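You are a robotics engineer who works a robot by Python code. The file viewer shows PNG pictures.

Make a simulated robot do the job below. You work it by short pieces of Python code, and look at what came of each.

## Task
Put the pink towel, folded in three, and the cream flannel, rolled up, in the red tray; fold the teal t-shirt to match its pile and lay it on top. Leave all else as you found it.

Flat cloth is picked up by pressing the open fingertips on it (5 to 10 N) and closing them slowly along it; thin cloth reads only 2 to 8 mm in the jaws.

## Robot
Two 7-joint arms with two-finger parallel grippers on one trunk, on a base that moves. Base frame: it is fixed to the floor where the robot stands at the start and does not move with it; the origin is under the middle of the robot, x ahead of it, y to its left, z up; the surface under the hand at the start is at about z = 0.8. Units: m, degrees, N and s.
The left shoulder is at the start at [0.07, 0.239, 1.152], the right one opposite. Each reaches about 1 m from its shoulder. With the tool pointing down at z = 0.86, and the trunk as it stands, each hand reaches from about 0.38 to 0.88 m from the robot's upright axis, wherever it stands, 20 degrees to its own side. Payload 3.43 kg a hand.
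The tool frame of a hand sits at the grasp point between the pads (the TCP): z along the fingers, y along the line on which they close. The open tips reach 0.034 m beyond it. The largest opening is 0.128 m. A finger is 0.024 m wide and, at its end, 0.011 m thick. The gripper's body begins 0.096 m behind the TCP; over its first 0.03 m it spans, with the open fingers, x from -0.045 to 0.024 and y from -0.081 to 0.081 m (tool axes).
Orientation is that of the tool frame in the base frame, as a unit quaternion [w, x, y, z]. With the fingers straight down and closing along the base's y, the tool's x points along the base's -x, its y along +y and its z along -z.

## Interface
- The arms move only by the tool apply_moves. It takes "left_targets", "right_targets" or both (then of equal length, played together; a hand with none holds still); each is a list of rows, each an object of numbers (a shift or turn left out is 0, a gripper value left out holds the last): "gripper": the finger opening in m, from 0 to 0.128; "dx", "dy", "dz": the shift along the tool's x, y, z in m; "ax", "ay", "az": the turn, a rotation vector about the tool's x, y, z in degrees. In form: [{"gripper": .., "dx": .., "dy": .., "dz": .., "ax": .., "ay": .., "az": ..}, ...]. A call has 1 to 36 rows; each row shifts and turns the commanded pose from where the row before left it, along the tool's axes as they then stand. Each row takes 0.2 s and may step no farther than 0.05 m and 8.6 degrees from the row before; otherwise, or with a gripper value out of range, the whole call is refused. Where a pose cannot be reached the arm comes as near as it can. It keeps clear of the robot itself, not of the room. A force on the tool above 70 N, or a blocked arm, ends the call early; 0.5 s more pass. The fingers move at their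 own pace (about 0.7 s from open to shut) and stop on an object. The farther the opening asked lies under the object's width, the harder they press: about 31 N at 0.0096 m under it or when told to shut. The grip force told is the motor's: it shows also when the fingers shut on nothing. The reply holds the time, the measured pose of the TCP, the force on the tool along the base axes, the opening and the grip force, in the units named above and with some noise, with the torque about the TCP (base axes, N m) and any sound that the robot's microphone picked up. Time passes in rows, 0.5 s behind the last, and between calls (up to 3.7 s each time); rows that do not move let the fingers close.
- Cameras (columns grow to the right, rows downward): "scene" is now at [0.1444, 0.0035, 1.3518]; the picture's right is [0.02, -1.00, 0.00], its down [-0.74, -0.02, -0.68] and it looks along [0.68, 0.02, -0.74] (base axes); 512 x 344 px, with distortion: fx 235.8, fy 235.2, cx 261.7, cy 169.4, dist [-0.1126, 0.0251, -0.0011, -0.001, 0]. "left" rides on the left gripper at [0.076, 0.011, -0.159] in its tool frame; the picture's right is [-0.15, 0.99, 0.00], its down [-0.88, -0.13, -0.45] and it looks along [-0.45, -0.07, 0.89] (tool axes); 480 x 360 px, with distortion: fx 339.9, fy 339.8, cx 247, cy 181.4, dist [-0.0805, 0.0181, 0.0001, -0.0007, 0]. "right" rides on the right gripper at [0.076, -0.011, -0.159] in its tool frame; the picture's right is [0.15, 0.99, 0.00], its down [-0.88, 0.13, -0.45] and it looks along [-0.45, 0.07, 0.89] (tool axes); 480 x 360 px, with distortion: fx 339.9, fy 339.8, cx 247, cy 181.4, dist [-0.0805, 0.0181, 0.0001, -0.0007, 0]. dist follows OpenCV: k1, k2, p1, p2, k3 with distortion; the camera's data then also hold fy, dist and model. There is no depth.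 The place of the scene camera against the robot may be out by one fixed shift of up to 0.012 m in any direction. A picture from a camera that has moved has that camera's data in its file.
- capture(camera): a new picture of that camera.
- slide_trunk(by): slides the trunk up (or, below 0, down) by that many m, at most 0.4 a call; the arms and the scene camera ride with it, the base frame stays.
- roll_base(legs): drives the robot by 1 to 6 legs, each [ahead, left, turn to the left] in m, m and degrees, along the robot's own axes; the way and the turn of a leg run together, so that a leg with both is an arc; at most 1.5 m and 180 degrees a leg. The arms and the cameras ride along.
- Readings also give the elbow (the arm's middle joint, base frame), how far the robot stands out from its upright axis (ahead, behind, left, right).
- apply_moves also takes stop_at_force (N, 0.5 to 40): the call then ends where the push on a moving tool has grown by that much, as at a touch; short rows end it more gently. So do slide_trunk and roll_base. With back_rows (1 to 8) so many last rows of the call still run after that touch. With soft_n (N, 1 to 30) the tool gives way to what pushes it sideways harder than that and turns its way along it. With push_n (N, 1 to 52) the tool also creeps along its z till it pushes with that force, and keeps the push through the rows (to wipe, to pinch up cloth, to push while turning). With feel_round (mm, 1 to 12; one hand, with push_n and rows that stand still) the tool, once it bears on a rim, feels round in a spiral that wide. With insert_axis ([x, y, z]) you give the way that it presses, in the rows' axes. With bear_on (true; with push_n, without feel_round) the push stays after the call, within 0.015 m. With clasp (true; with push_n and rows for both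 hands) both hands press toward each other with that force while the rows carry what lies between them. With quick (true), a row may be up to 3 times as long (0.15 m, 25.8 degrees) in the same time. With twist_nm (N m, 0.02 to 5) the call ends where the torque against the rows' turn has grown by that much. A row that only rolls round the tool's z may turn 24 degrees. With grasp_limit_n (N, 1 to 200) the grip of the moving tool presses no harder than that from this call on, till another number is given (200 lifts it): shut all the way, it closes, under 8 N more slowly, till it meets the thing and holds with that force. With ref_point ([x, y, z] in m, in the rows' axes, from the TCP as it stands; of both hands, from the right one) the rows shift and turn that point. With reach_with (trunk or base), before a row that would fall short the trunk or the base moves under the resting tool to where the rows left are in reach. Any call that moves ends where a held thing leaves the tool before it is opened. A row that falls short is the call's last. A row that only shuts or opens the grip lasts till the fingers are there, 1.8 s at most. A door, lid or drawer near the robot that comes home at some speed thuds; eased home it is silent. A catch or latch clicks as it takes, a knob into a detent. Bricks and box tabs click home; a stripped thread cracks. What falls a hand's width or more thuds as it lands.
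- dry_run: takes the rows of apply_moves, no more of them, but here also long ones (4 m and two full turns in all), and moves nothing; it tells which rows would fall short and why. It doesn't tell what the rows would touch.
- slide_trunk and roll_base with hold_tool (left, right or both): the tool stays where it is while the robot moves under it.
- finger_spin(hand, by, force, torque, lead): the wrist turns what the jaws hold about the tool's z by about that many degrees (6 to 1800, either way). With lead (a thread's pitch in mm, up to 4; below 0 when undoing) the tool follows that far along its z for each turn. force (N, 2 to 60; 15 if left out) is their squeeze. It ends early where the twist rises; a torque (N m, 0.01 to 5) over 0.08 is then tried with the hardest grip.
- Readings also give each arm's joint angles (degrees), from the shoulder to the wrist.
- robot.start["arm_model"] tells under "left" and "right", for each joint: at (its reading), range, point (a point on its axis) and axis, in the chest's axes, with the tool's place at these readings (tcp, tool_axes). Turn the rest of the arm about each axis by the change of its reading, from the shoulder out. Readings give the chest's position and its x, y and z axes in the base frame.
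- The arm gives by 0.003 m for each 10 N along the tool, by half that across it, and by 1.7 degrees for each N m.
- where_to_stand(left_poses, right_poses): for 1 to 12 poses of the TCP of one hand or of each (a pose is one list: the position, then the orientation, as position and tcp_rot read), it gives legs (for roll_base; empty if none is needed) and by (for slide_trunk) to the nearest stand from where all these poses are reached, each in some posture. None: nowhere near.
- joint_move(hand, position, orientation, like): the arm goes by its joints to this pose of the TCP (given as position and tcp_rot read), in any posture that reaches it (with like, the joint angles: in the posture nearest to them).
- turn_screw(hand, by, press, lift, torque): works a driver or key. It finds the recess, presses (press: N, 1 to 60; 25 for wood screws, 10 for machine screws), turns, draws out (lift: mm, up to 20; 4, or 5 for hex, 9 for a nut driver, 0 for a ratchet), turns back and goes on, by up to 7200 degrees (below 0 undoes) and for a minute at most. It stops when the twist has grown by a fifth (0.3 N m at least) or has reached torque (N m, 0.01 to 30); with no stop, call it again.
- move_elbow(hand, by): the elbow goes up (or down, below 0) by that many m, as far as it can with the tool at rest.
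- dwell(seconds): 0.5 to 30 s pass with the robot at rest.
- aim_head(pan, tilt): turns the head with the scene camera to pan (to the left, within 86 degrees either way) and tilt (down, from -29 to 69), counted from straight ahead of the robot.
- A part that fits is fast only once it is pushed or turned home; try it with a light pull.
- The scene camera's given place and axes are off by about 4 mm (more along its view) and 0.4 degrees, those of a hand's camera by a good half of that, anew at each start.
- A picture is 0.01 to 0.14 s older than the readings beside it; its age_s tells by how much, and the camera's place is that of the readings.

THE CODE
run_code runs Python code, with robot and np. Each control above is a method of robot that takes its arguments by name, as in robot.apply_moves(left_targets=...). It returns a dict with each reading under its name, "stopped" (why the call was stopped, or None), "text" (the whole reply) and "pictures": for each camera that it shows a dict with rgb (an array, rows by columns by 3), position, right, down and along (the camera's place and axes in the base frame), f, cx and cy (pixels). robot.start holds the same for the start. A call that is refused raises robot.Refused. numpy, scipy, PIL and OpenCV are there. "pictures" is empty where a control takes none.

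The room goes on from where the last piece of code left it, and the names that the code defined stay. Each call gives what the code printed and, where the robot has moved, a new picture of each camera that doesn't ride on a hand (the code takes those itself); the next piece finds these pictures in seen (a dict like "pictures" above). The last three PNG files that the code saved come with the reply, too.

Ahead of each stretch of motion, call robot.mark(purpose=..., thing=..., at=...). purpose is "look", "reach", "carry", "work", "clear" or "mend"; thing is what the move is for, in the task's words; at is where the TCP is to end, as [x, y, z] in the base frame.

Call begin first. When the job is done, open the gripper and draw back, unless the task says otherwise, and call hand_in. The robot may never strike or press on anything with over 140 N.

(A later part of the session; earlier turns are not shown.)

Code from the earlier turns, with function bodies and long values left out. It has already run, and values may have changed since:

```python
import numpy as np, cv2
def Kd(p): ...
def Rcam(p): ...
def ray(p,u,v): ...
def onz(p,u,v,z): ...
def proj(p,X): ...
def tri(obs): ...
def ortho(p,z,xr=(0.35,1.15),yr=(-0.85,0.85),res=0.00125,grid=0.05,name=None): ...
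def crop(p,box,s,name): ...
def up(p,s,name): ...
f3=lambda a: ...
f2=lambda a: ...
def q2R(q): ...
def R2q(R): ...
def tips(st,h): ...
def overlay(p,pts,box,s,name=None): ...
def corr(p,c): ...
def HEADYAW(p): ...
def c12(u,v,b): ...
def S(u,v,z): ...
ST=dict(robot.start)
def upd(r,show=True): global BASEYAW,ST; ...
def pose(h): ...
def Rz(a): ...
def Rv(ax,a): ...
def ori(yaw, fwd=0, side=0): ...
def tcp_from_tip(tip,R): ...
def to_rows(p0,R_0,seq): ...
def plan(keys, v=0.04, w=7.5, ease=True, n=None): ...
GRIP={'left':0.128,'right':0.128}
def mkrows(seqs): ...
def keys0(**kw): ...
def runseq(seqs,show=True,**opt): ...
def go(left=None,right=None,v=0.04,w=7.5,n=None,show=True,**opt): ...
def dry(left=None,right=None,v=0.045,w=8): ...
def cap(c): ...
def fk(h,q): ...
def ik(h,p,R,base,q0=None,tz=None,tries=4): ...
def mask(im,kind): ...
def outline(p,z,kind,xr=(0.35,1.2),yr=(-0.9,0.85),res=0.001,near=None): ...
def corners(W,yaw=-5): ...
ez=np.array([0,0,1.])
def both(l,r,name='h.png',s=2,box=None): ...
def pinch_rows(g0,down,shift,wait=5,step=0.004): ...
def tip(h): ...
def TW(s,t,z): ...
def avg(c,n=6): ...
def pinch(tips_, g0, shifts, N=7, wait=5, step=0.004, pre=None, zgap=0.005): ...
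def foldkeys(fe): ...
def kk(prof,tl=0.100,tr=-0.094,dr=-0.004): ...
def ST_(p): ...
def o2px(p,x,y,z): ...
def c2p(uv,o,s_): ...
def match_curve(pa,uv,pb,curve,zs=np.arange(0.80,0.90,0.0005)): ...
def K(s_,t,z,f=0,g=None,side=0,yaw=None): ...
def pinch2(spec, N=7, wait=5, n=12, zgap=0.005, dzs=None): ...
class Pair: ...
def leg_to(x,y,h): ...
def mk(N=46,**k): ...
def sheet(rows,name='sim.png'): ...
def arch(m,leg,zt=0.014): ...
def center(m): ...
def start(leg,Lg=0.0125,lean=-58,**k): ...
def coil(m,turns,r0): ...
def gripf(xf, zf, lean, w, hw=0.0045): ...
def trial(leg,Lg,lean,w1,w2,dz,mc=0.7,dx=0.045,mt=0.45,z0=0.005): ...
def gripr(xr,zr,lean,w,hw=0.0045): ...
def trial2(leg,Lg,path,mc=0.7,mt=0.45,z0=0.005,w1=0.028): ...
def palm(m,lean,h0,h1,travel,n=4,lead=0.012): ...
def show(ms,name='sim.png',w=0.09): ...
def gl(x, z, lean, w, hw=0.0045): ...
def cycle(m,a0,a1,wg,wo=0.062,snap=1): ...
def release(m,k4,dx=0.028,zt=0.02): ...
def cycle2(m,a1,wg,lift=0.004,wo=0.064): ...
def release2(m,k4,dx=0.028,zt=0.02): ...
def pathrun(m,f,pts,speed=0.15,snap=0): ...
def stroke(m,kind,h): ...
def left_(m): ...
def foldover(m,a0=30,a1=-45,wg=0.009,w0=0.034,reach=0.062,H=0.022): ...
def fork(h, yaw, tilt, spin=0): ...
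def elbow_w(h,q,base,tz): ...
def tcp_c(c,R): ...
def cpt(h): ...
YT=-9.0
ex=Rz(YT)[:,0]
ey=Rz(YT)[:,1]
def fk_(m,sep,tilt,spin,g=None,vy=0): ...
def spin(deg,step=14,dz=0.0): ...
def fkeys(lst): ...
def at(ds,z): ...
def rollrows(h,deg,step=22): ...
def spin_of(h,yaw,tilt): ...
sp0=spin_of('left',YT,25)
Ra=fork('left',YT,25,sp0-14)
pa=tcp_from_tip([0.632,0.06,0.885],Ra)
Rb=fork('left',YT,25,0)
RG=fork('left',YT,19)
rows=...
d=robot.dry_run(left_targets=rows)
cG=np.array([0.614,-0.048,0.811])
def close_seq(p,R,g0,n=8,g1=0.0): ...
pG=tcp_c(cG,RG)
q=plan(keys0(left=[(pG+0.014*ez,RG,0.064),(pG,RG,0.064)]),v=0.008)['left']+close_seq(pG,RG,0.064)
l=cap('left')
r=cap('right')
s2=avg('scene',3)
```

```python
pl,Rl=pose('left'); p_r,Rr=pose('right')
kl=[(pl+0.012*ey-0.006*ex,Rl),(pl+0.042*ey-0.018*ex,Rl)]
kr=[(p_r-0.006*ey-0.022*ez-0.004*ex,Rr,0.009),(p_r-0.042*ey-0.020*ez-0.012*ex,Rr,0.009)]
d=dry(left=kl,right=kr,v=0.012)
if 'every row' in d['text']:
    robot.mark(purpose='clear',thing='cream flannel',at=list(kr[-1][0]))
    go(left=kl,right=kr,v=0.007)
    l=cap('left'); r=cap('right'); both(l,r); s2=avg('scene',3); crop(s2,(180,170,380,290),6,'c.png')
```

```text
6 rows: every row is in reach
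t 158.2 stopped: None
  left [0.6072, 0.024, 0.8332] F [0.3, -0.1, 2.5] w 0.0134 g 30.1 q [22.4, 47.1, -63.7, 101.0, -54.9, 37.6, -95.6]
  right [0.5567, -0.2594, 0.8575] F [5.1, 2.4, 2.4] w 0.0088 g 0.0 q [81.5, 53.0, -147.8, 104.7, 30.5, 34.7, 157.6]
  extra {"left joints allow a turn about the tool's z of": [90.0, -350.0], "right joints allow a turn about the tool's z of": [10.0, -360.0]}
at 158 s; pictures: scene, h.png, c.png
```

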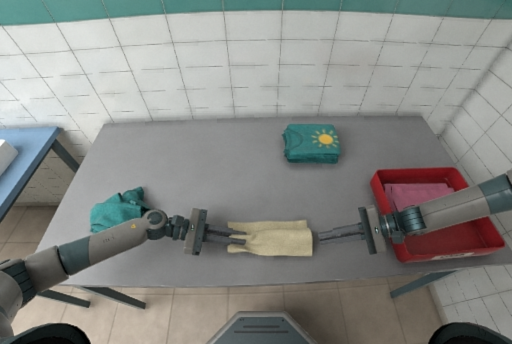

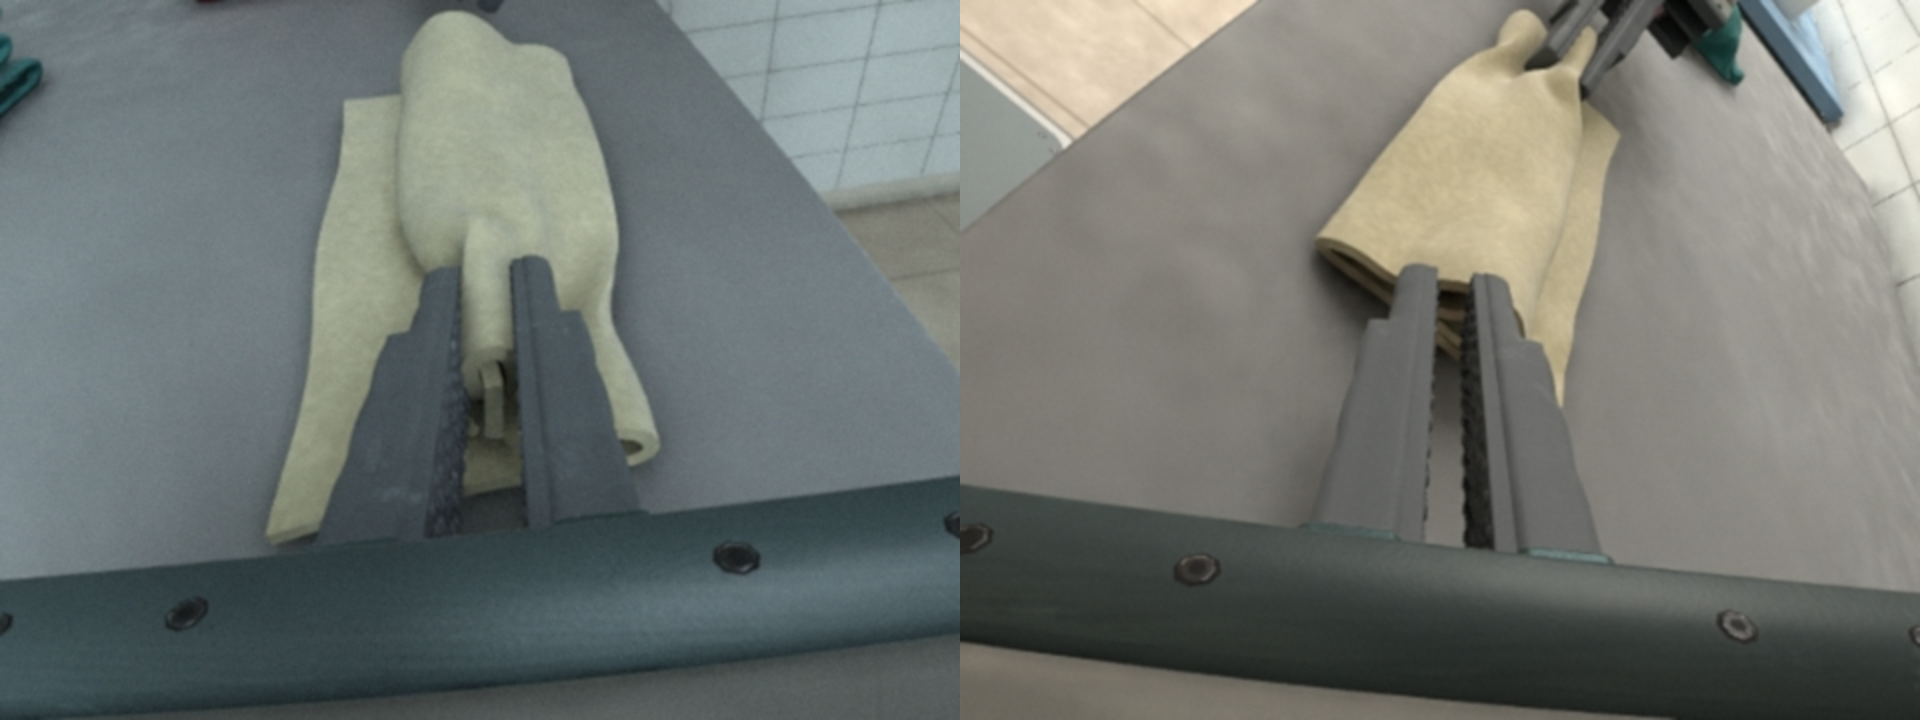

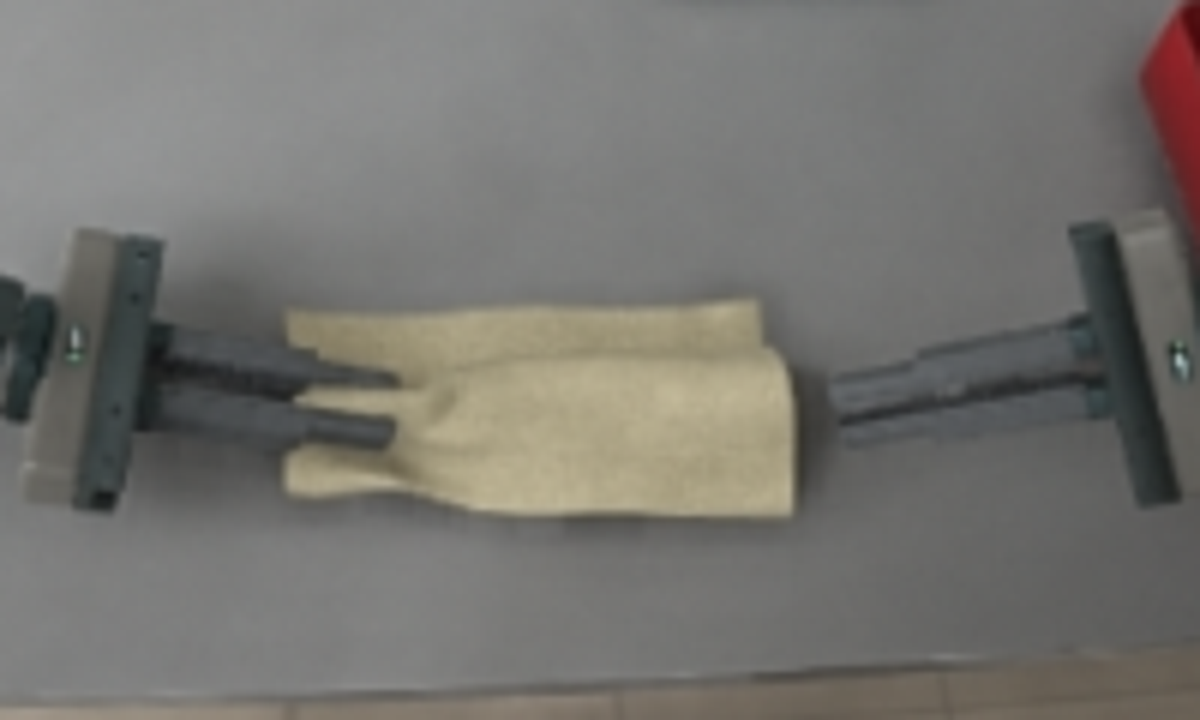

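```python
sp0=spin_of('right',YT,25); print(sp0)
Ra=fork('right',YT,25,sp0-22); pa=tcp_from_tip([0.57,-0.185,0.89],Ra)
rows=to_rows(*pose('right'),plan(keys0(right=[(pa,Ra,0.03)]),n=4,ease=False)['right'])+rollrows('right',-(sp0-22))
rows[6]['gripper']=0.064
Rb=fork('right',YT,25,0); RG=fork('right',YT,19); cG=np.array([0.578,-0.172,0.811])
GRIP['right']=0.064
rows+=to_rows(pa,Rb,plan({'right':[(pa,Rb,None),(tcp_c(cG+[0,-0.004,0.03],RG),RG,None)]},v=0.02)['right'])
d=robot.dry_run(right_targets=rows); print(len(rows),d['text'])
if 'every row' in d['text']:
    robot.mark(purpose='reach',thing='cream flannel',at=list(tcp_c(cG,RG)))
    upd(robot.apply_moves(right_targets=rows))
    r=cap('right'); up(r,3,'r.png'); s2=avg('scene',3); ortho(s2,0.815,(0.48,0.72),(-0.28,0.08),0.0004,name='o.png')
```

```text
324.26040390165986
23 every row is in reach
t 163.3 stopped: None
  left [0.6072, 0.0243, 0.833] F [0.4, 0.2, 2.8] w 0.0134 g 30.5 q [22.4, 47.1, -63.7, 100.8, -54.8, 37.8, -95.8]
  right [0.5736, -0.2037, 0.8635] F [5.6, 2.3, 2.1] w 0.0638 g 0.0 q [20.4, 55.7, -59.7, 104.2, -48.1, 40.5, -99.9]
  extra {"right joints allow a turn about the tool's z of": [350.0, -80.0]}
at 163 s; pictures: scene, r.png, o.png
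```

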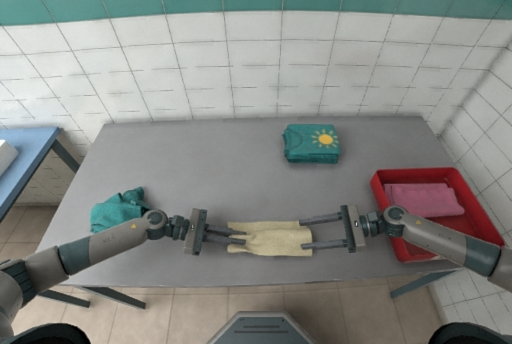

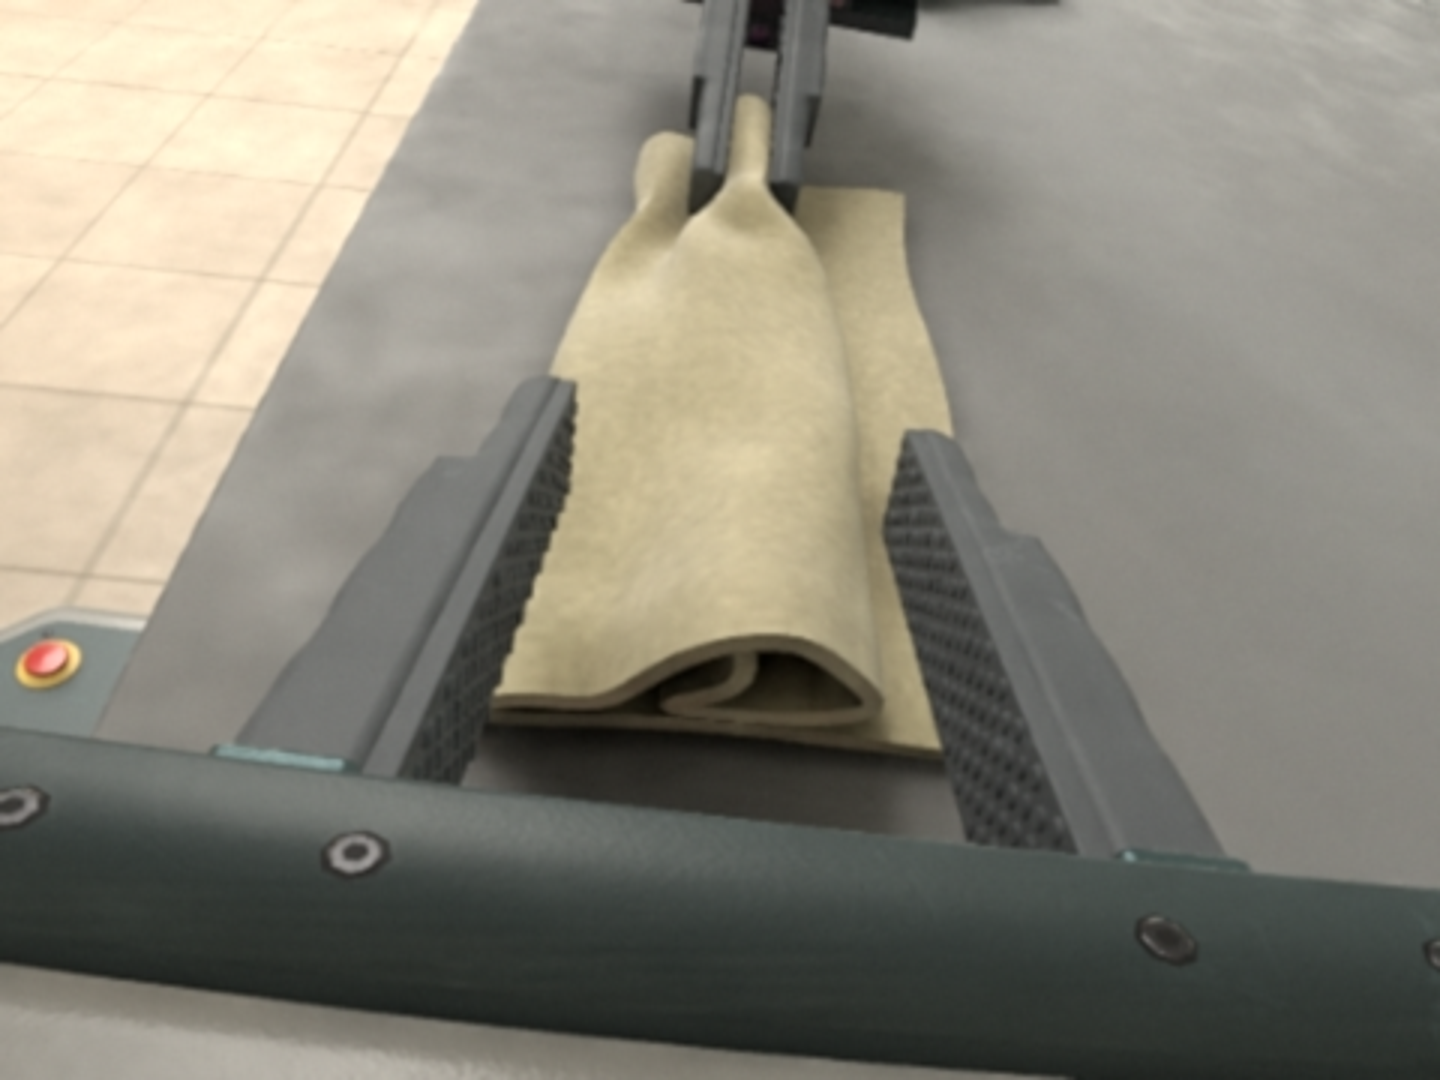

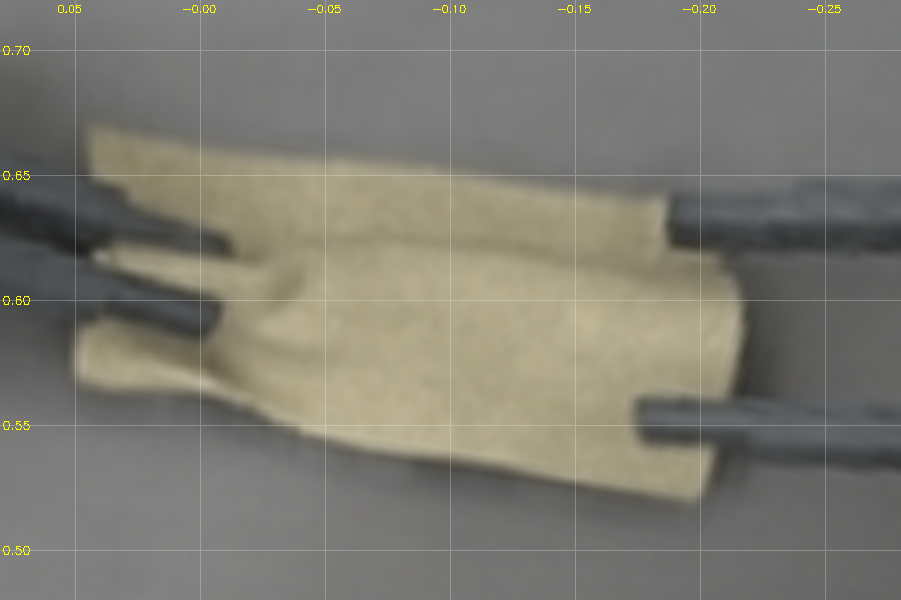

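```python
for n,uv,z in[('front bend',(882,705),0.812),('front side',(862,520),0.815),('inner bend',(660,705),0.811)]:
    print(n,np.round(onz(r,f3(uv[0]),f3(uv[1]),z),3))
print(ST['right_elbow'])
RG=fork('right',YT,24); cG=np.array([0.586,-0.168,0.811]); pG=tcp_c(cG,RG)
def close_seq(p,R,g0,n=8,g1=0.0,drift=np.array([0,0,0.0])):
    return [(p+drift*i/n,R,g0+(g1-g0)*i/n) for i in range(1,n+1)]
q=plan(keys0(right=[(pG+0.014*ez-0.006*ex,RG,0.064),(pG-0.006*ex,RG,0.064)]),v=0.008)['right']+close_seq(pG-0.006*ex,RG,0.064,n=6,drift=0.0075*ex)
runseq({'right':q})
l=cap('left'); r=cap('right'); both(l,r); s2=avg('scene',3); crop(s2,(180,170,440,290),5,'c.png')
```

```text
front bend [ 0.61  -0.206  0.812]
front side [ 0.615 -0.153  0.815]
inner bend [ 0.563 -0.205  0.811]
[0.278, -0.593, 1.079]
t 166.3 stopped: None
  left [0.6071, 0.0244, 0.833] F [0.5, -0.2, 3.0] w 0.0134 g 31.0 q [22.3, 47.0, -63.7, 100.8, -54.8, 37.8, -95.8]
  right [0.583, -0.1938, 0.8359] F [4.5, 2.5, 4.2] w 0.0112 g 31.0 q [24.1, 53.8, -64.6, 102.9, -55.8, 37.2, -93.1]
  extra {"right joints allow a turn about the tool's z of": [350.0, -90.0]}
at 166 s; pictures: scene, h.png, c.png
```

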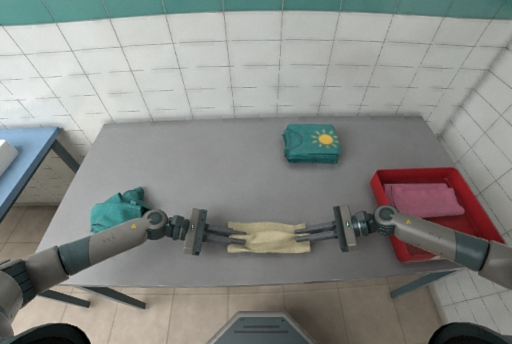

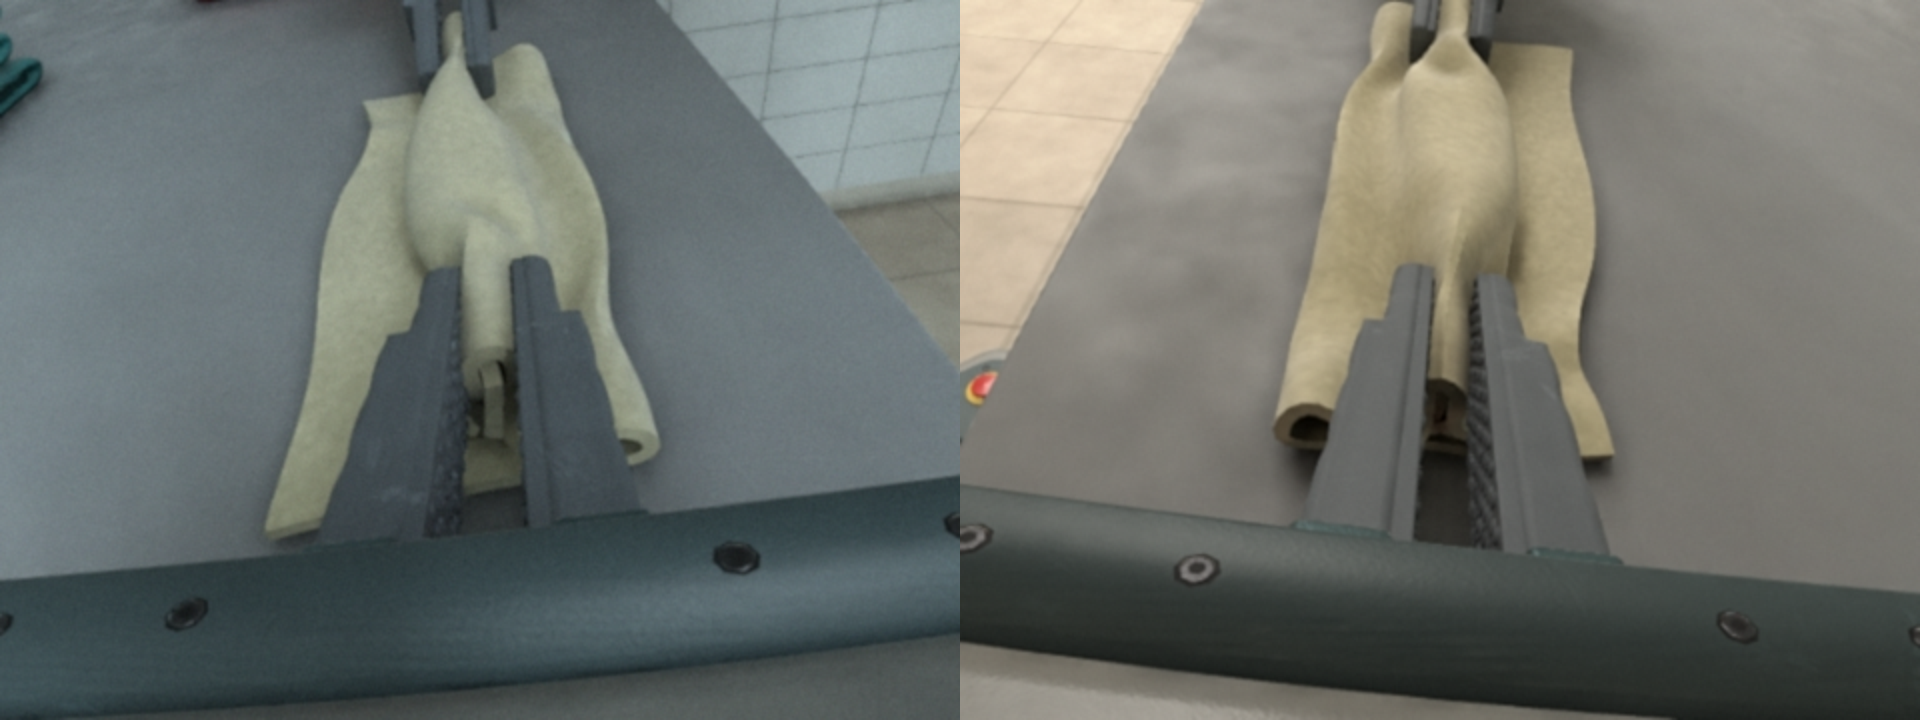

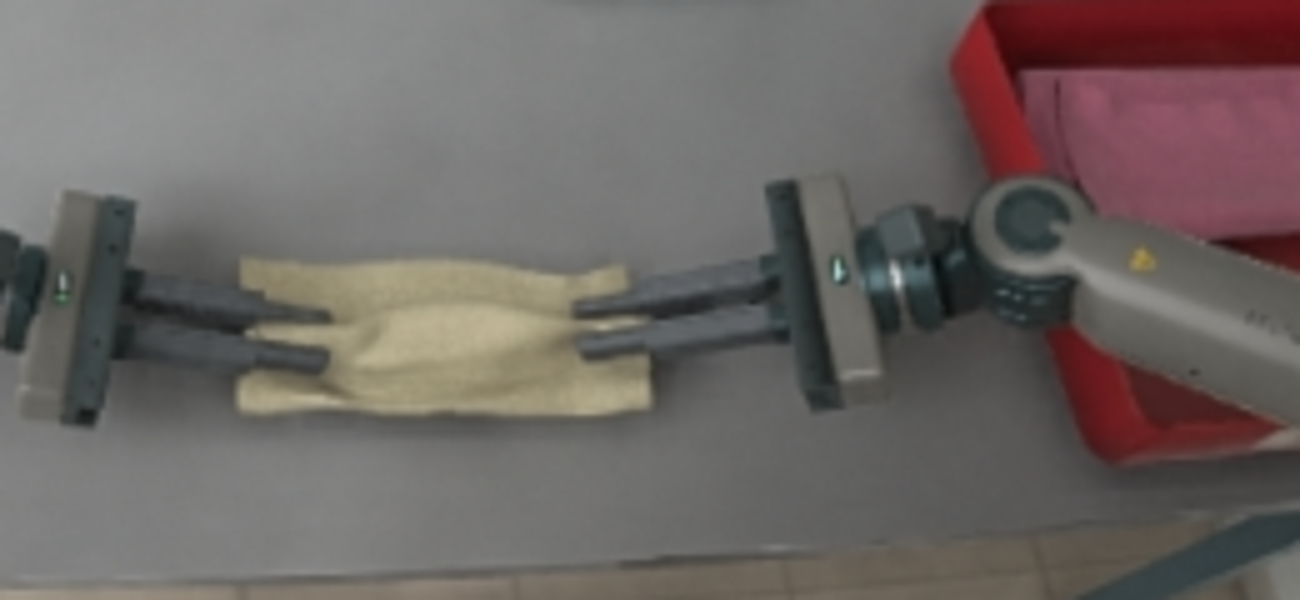

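```python
Mc=(tip('left')+tip('right'))/2; d_=tip('left')-tip('right'); sepc=np.linalg.norm(d_); print(Mc,sepc,np.degrees(np.arctan2(d_[1],d_[0]))-90)
YT=-7.8; ex=Rz(YT)[:,0]; ey=Rz(YT)[:,1]
def at(ds,z,dt=0): m=Mc+ds*ex+dt*ey; m[2]=z; return m
kk_=fkeys([(at(0.01,0.865,0.005),sepc,19,0),(at(0.045,0.925,0.025),sepc-0.001,9,0),(at(0.085,0.965,0.04),sepc-0.002,0,0)])
d=dry(**kk_)
if 'every row' in d['text']:
    robot.mark(purpose='work',thing='cream flannel',at=list(kk_['left'][-1][0]))
    go(**kk_,v=0.025,w=5)
    s2=avg('scene',3); crop(s2,(160,130,360,260),6,'c0.png')
    n=17; d=robot.dry_run(left_targets=[dict(az=-326/n)]*n,right_targets=[dict(az=326/n)]*n); print(d['text'])
    if 'every row' in d['text']:
        spin(326,step=14)
        l=cap('left'); r=cap('right'); both(l,r); s2=avg('scene',3); crop(s2,(160,130,360,260),6,'c.png')
```

```text
[ 0.59498669 -0.08528595  0.82202717] 0.15641688722756267 -5.168385732438551
4 rows: every row is in reach
t 168.8 stopped: None
  left [0.6988, 0.0532, 0.9652] F [-0.1, 0.2, 1.2] w 0.0132 g 30.8 q [24.5, 46.4, -49.1, 95.2, -33.9, 54.0, -102.2]
  right [0.6689, -0.1675, 0.9653] F [6.6, 2.1, 1.7] w 0.0104 g 28.9 q [26.1, 44.8, -51.3, 95.5, -34.6, 52.0, -101.7]
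  extra {"left joints allow a turn about the tool's z of": [90.0, -340.0], "right joints allow a turn about the tool's z of": [340.0, -90.0]}
every row is in reach
t 175.7 stopped: None
  left [0.6989, 0.0534, 0.9652] F [0.3, 0.9, 1.5] w 0.008 g 23.2 q [77.2, 46.2, -132.4, 95.6, 35.4, 54.2, 167.0]
  right [0.6694, -0.1672, 0.965] F [6.3, 2.1, 2.1] w 0.0072 g 19.7 q [78.6, 42.6, -134.8, 95.6, 39.4, 54.2, 164.3]
  extra {"left joints allow a turn about the tool's z of": [360.0, -10.0], "right joints allow a turn about the tool's z of": [10.0, -360.0]}
at 176 s; pictures: scene, c0.png, h.png, c.png
```

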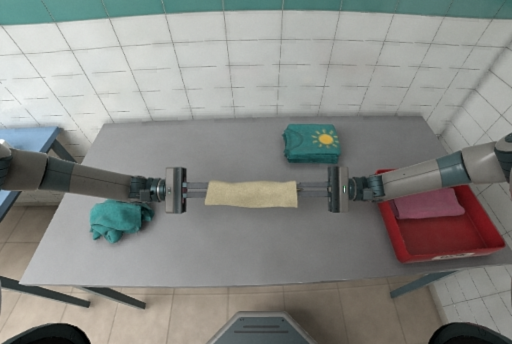

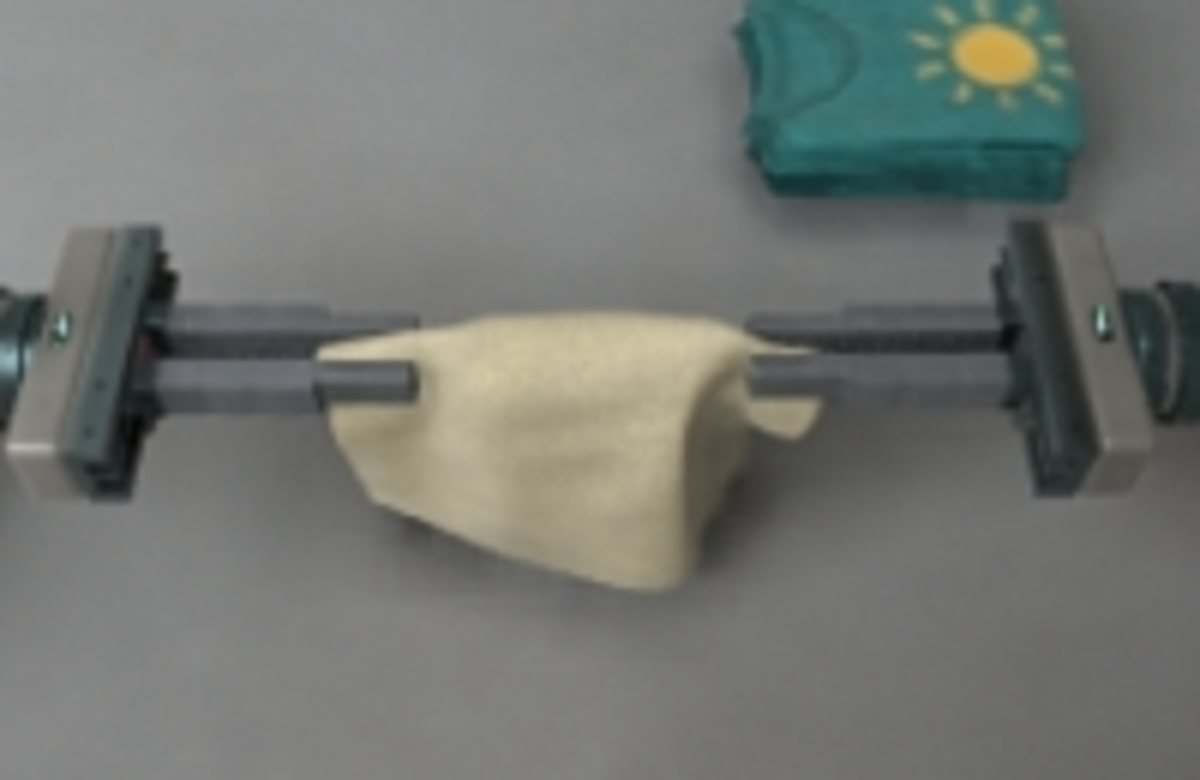

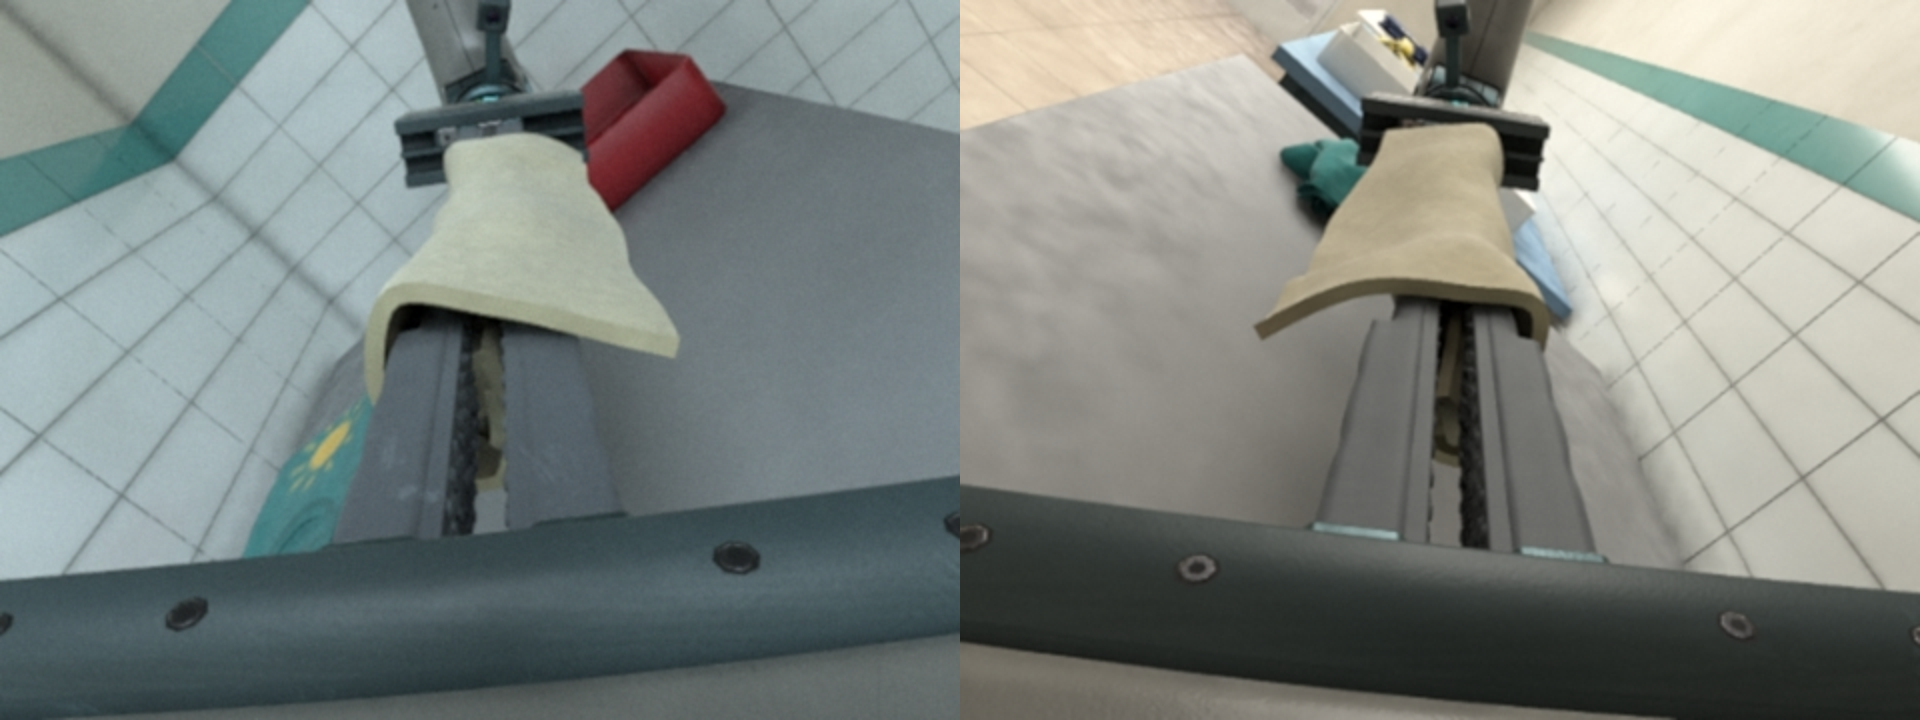

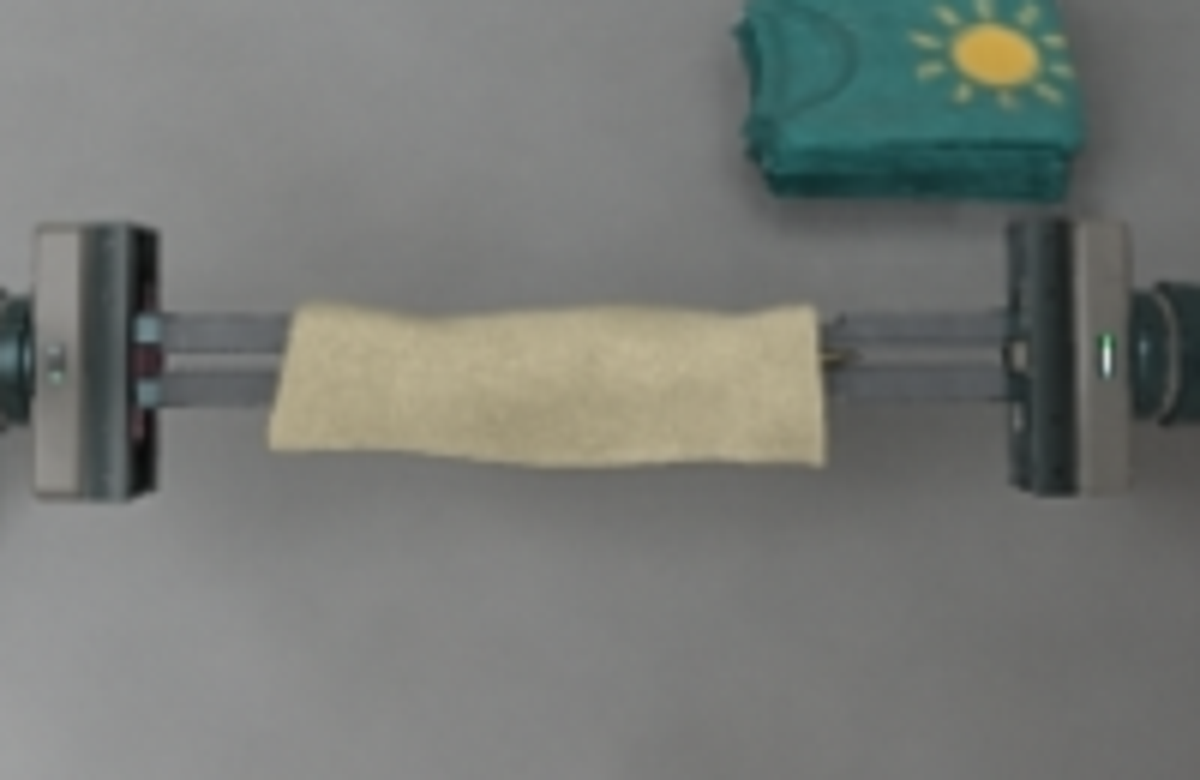

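```python
Mc=(tip('left')+tip('right'))/2; sepc=np.linalg.norm(tip('left')-tip('right')); print(Mc,sepc)
kk_=fkeys([(at(0.005,0.935),sepc,6,280),(at(0.005,0.89),sepc-0.002,16,236),(at(-0.005,0.862),sepc-0.003,21,234),(at(-0.035,0.845),sepc-0.004,23,234),(at(-0.068,0.829),sepc-0.004,24,234)])
d=dry(**kk_)
if 'every row' in d['text']:
    robot.mark(purpose='work',thing='cream flannel',at=list(kk_['left'][-1][0]))
    go(**kk_,v=0.016,w=7.5)
    l=cap('left'); r=cap('right'); both(l,r); s2=avg('scene',3); crop(s2,(160,160,360,290),6,'c.png')
```

```text
[ 0.68421335 -0.05690853  0.96501566] 0.15456431795243092
14 rows: every row is in reach
t 180.3 stopped: None
  left [0.6314, 0.0572, 0.843] F [0.4, 0.7, 1.5] w 0.0078 g 22.0 q [62.7, 50.7, -118.3, 102.7, 4.6, 23.4, 92.9]
  right [0.602, -0.1528, 0.8434] F [6.0, 2.3, 2.3] w 0.007 g 18.8 q [62.9, 48.3, -118.3, 102.9, 5.2, 21.7, 93.3]
  extra {"left joints allow a turn about the tool's z of": [320.0, -110.0], "right joints allow a turn about the tool's z of": [120.0, -330.0]}
at 180 s; pictures: scene, h.png, c.png
```

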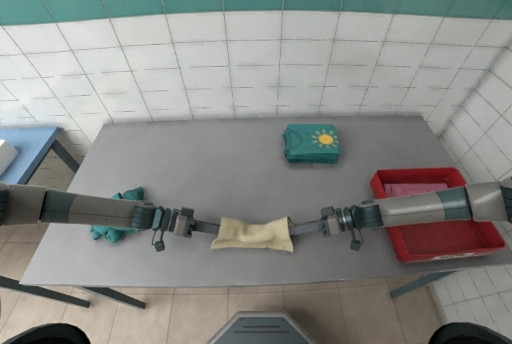

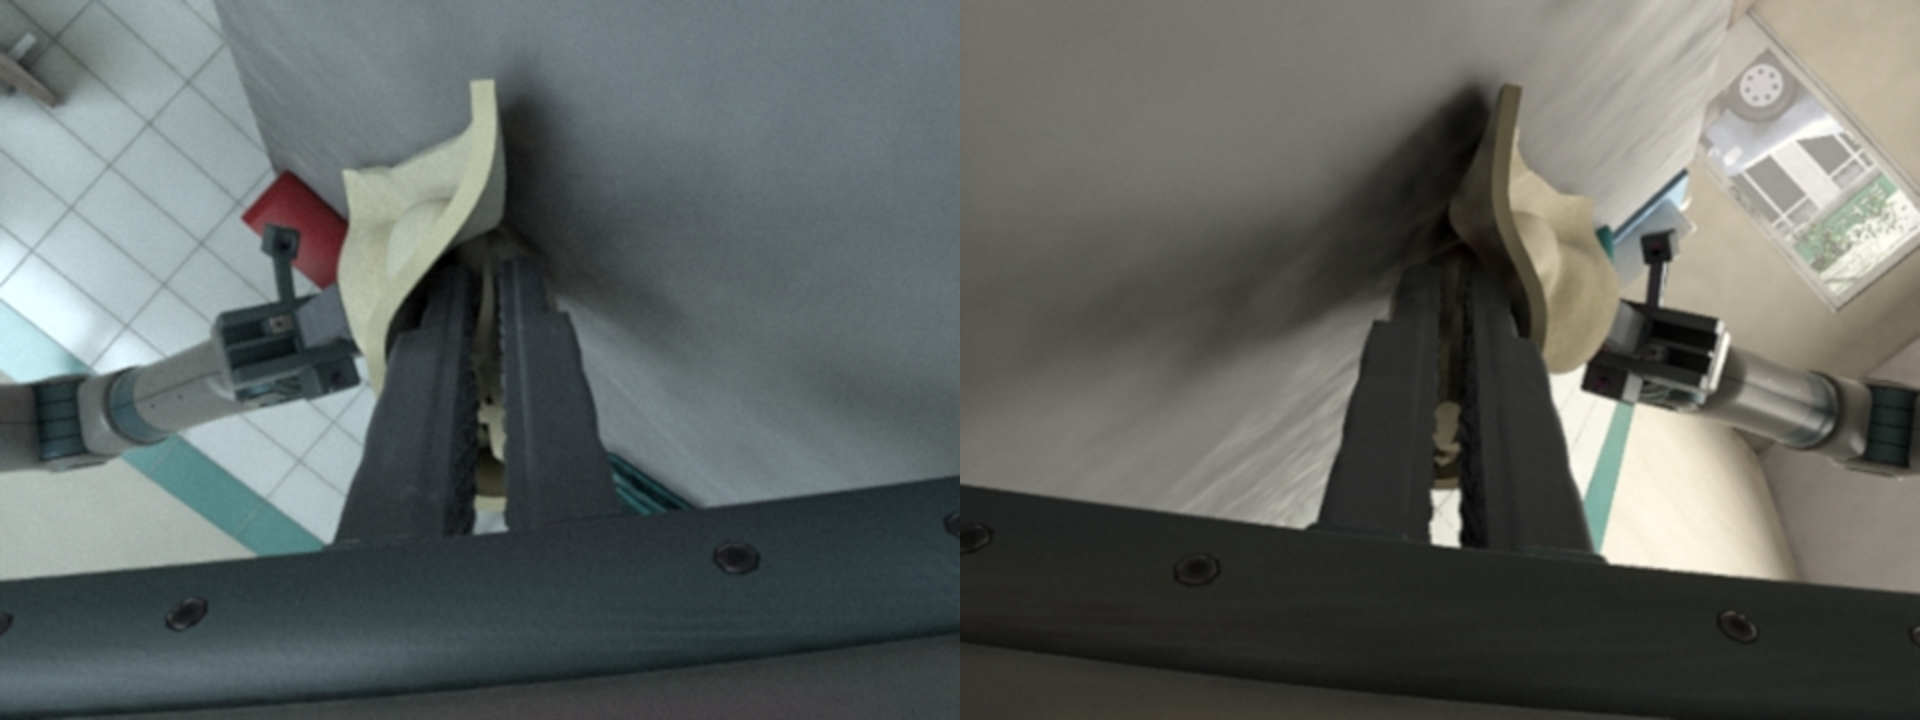

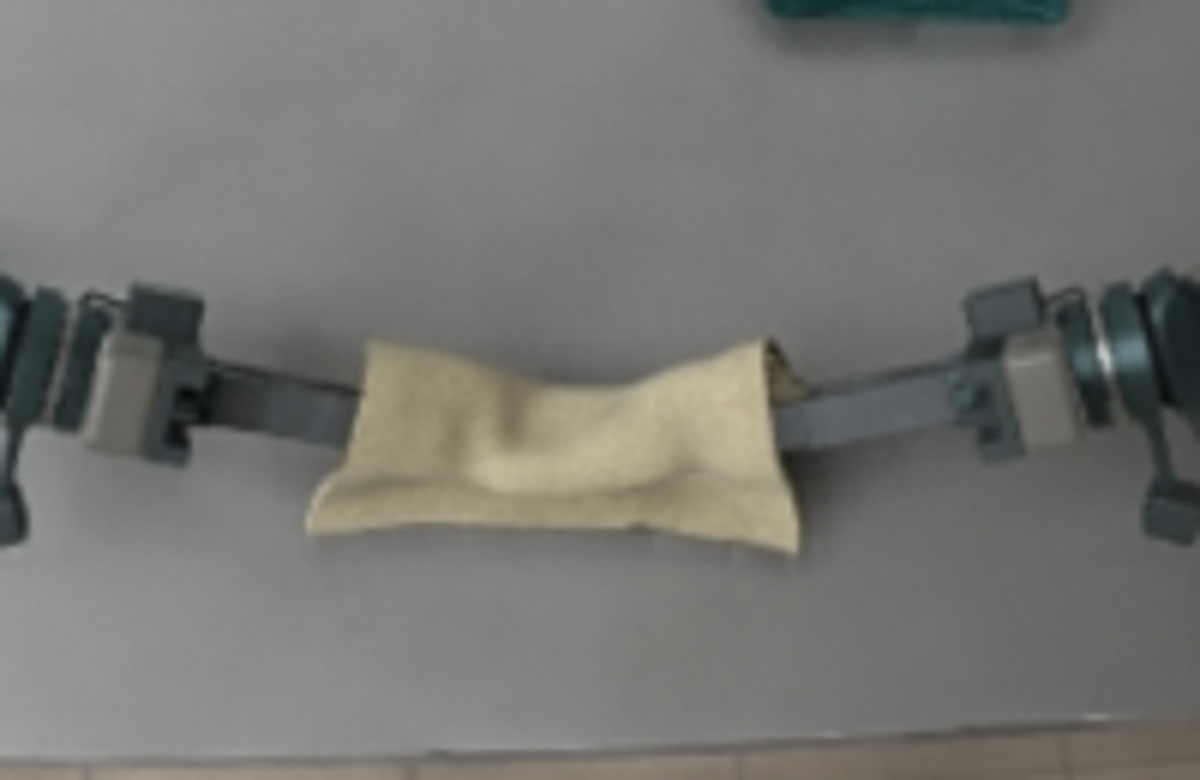

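```python
pl,Rl=pose('left'); zl=Rl[:,2]
robot.mark(purpose='clear',thing='cream flannel',at=list(pl+0.06*ey))
seq=[(pl+0.0015*ey,Rl,0.013),(pl+0.003*ey,Rl,None),(pl+0.006*ey,Rl,None)]
GRIP['left']=0.013
seq+=plan({'left':[(pl+0.006*ey,Rl,None),(pl+0.058*ey+0.010*ez,Rl,None)]},v=0.009)['left']
runseq({'left':seq})
l=cap('left'); r=cap('right'); both(l,r); s2=avg('scene',3); crop(s2,(160,160,360,290),6,'c.png')
```

```text
t 183.0 stopped: None
  left [0.6398, 0.1149, 0.8533] F [-0.7, 0.4, 1.9] w 0.0128 g 0.0 q [65.7, 56.2, -121.0, 101.4, 2.6, 30.4, 93.8]
  right [0.602, -0.1527, 0.8436] F [5.8, 2.4, 2.2] w 0.0068 g 17.8 q [63.0, 48.3, -118.3, 102.9, 5.2, 21.7, 93.3]
  extra {"left joints allow a turn about the tool's z of": [320.0, -100.0]}
at 183 s; pictures: scene, h.png, c.png
```

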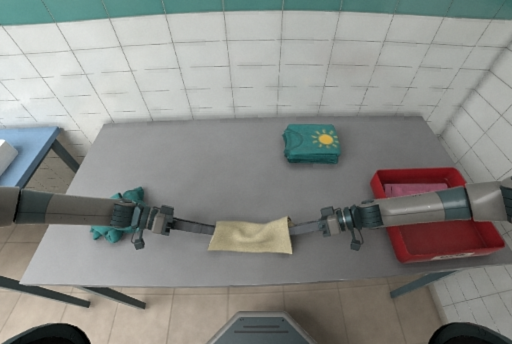

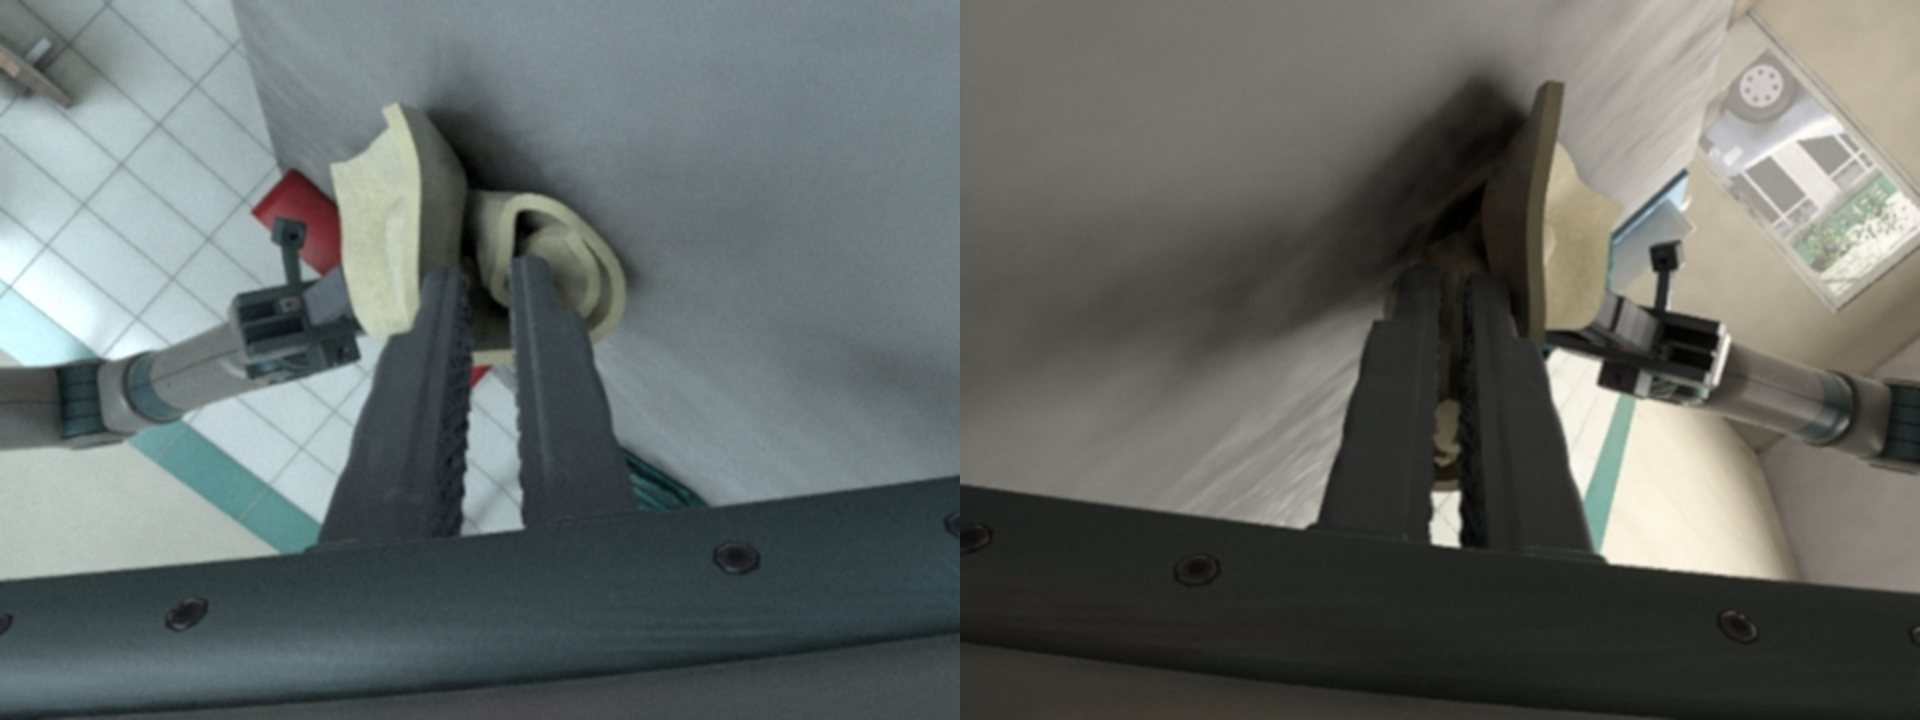

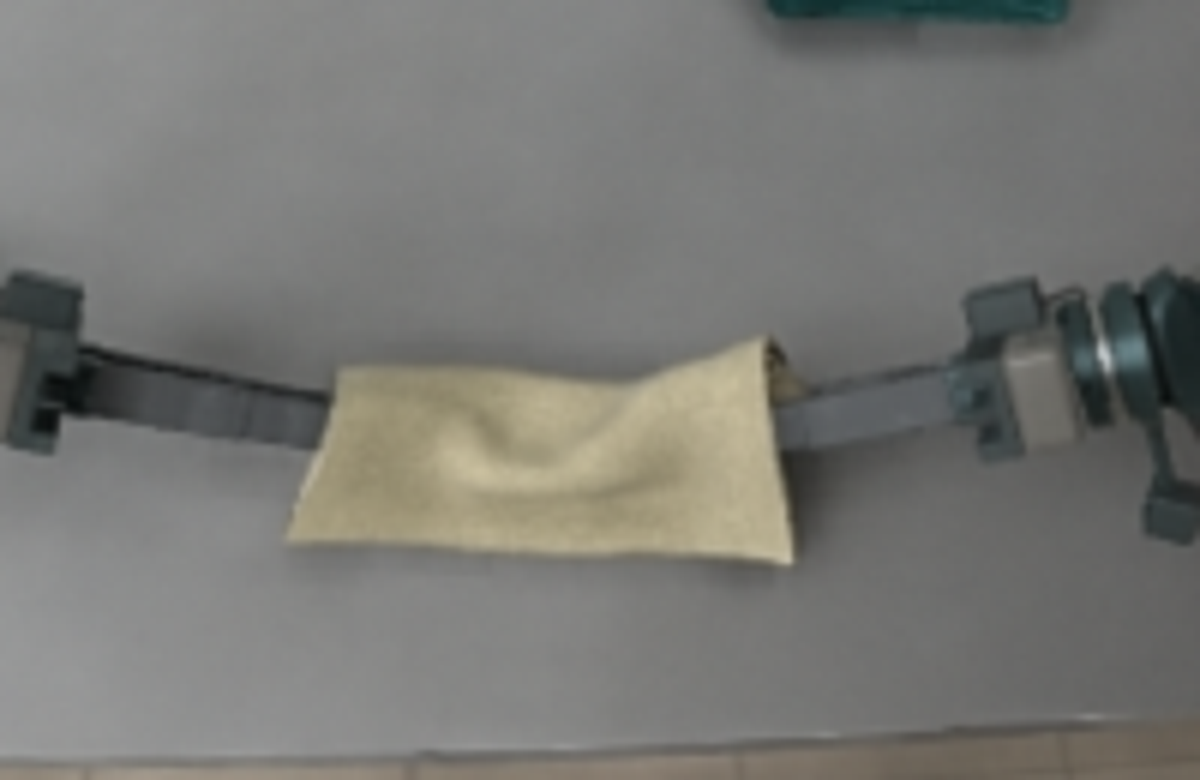

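```python
pl,Rl=pose('left'); sp0=spin_of('left',YT,24)
Ra=fork('left',YT,55,sp0-30); pa=tcp_from_tip([0.632,0.07,0.90],Ra)
sq=plan(keys0(left=[(pl+0.022*ey+0.004*ez,Rl),(pl+0.03*ey+0.04*ez,fork('left',YT,33,sp0-5)),(pa,Ra,0.04)]),v=0.02,w=8)['left']
rows=to_rows(*pose('left'),sq); n0=len(rows); rows+=rollrows('left',-(sp0-30)); rows[n0+2]['gripper']=0.08; GRIP['left']=0.08
Rb=fork('left',YT,55,0); RG=fork('left',YT,76)
rows+=to_rows(pa,Rb,plan({'left':[(pa,Rb,None),(tcp_from_tip([0.618,0.026,0.862],RG),RG,None)]},v=0.025)['left'])
d=robot.dry_run(left_targets=rows); print(len(rows),d['text'])
if 'every row' in d['text']:
    robot.mark(purpose='reach',thing='cream flannel',at=[0.618,0.03,0.845])
    upd(robot.apply_moves(left_targets=rows))
    l=cap('left'); r=cap('right'); both(l,r); s2=avg('scene',3); ortho(s2,0.815,(0.50,0.72),(-0.26,0.14),0.0004,name='o.png')
```

```text
25 every row is in reach
t 191.4 stopped: None
  left [0.6187, 0.0336, 0.8957] F [0.3, 0.2, 1.0] w 0.08 g 0.1 q [51.1, 38.1, -77.9, 126.3, -120.7, 83.0, -7.0]
  right [0.6017, -0.1532, 0.8434] F [5.2, 1.9, 2.0] w 0.0068 g 18.8 q [62.7, 48.3, -118.1, 102.9, 4.8, 21.7, 93.6]
  extra {"left joints allow a turn about the tool's z of": [200.0, -200.0]}
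at 191 s; pictures: scene, h.png, o.png
```

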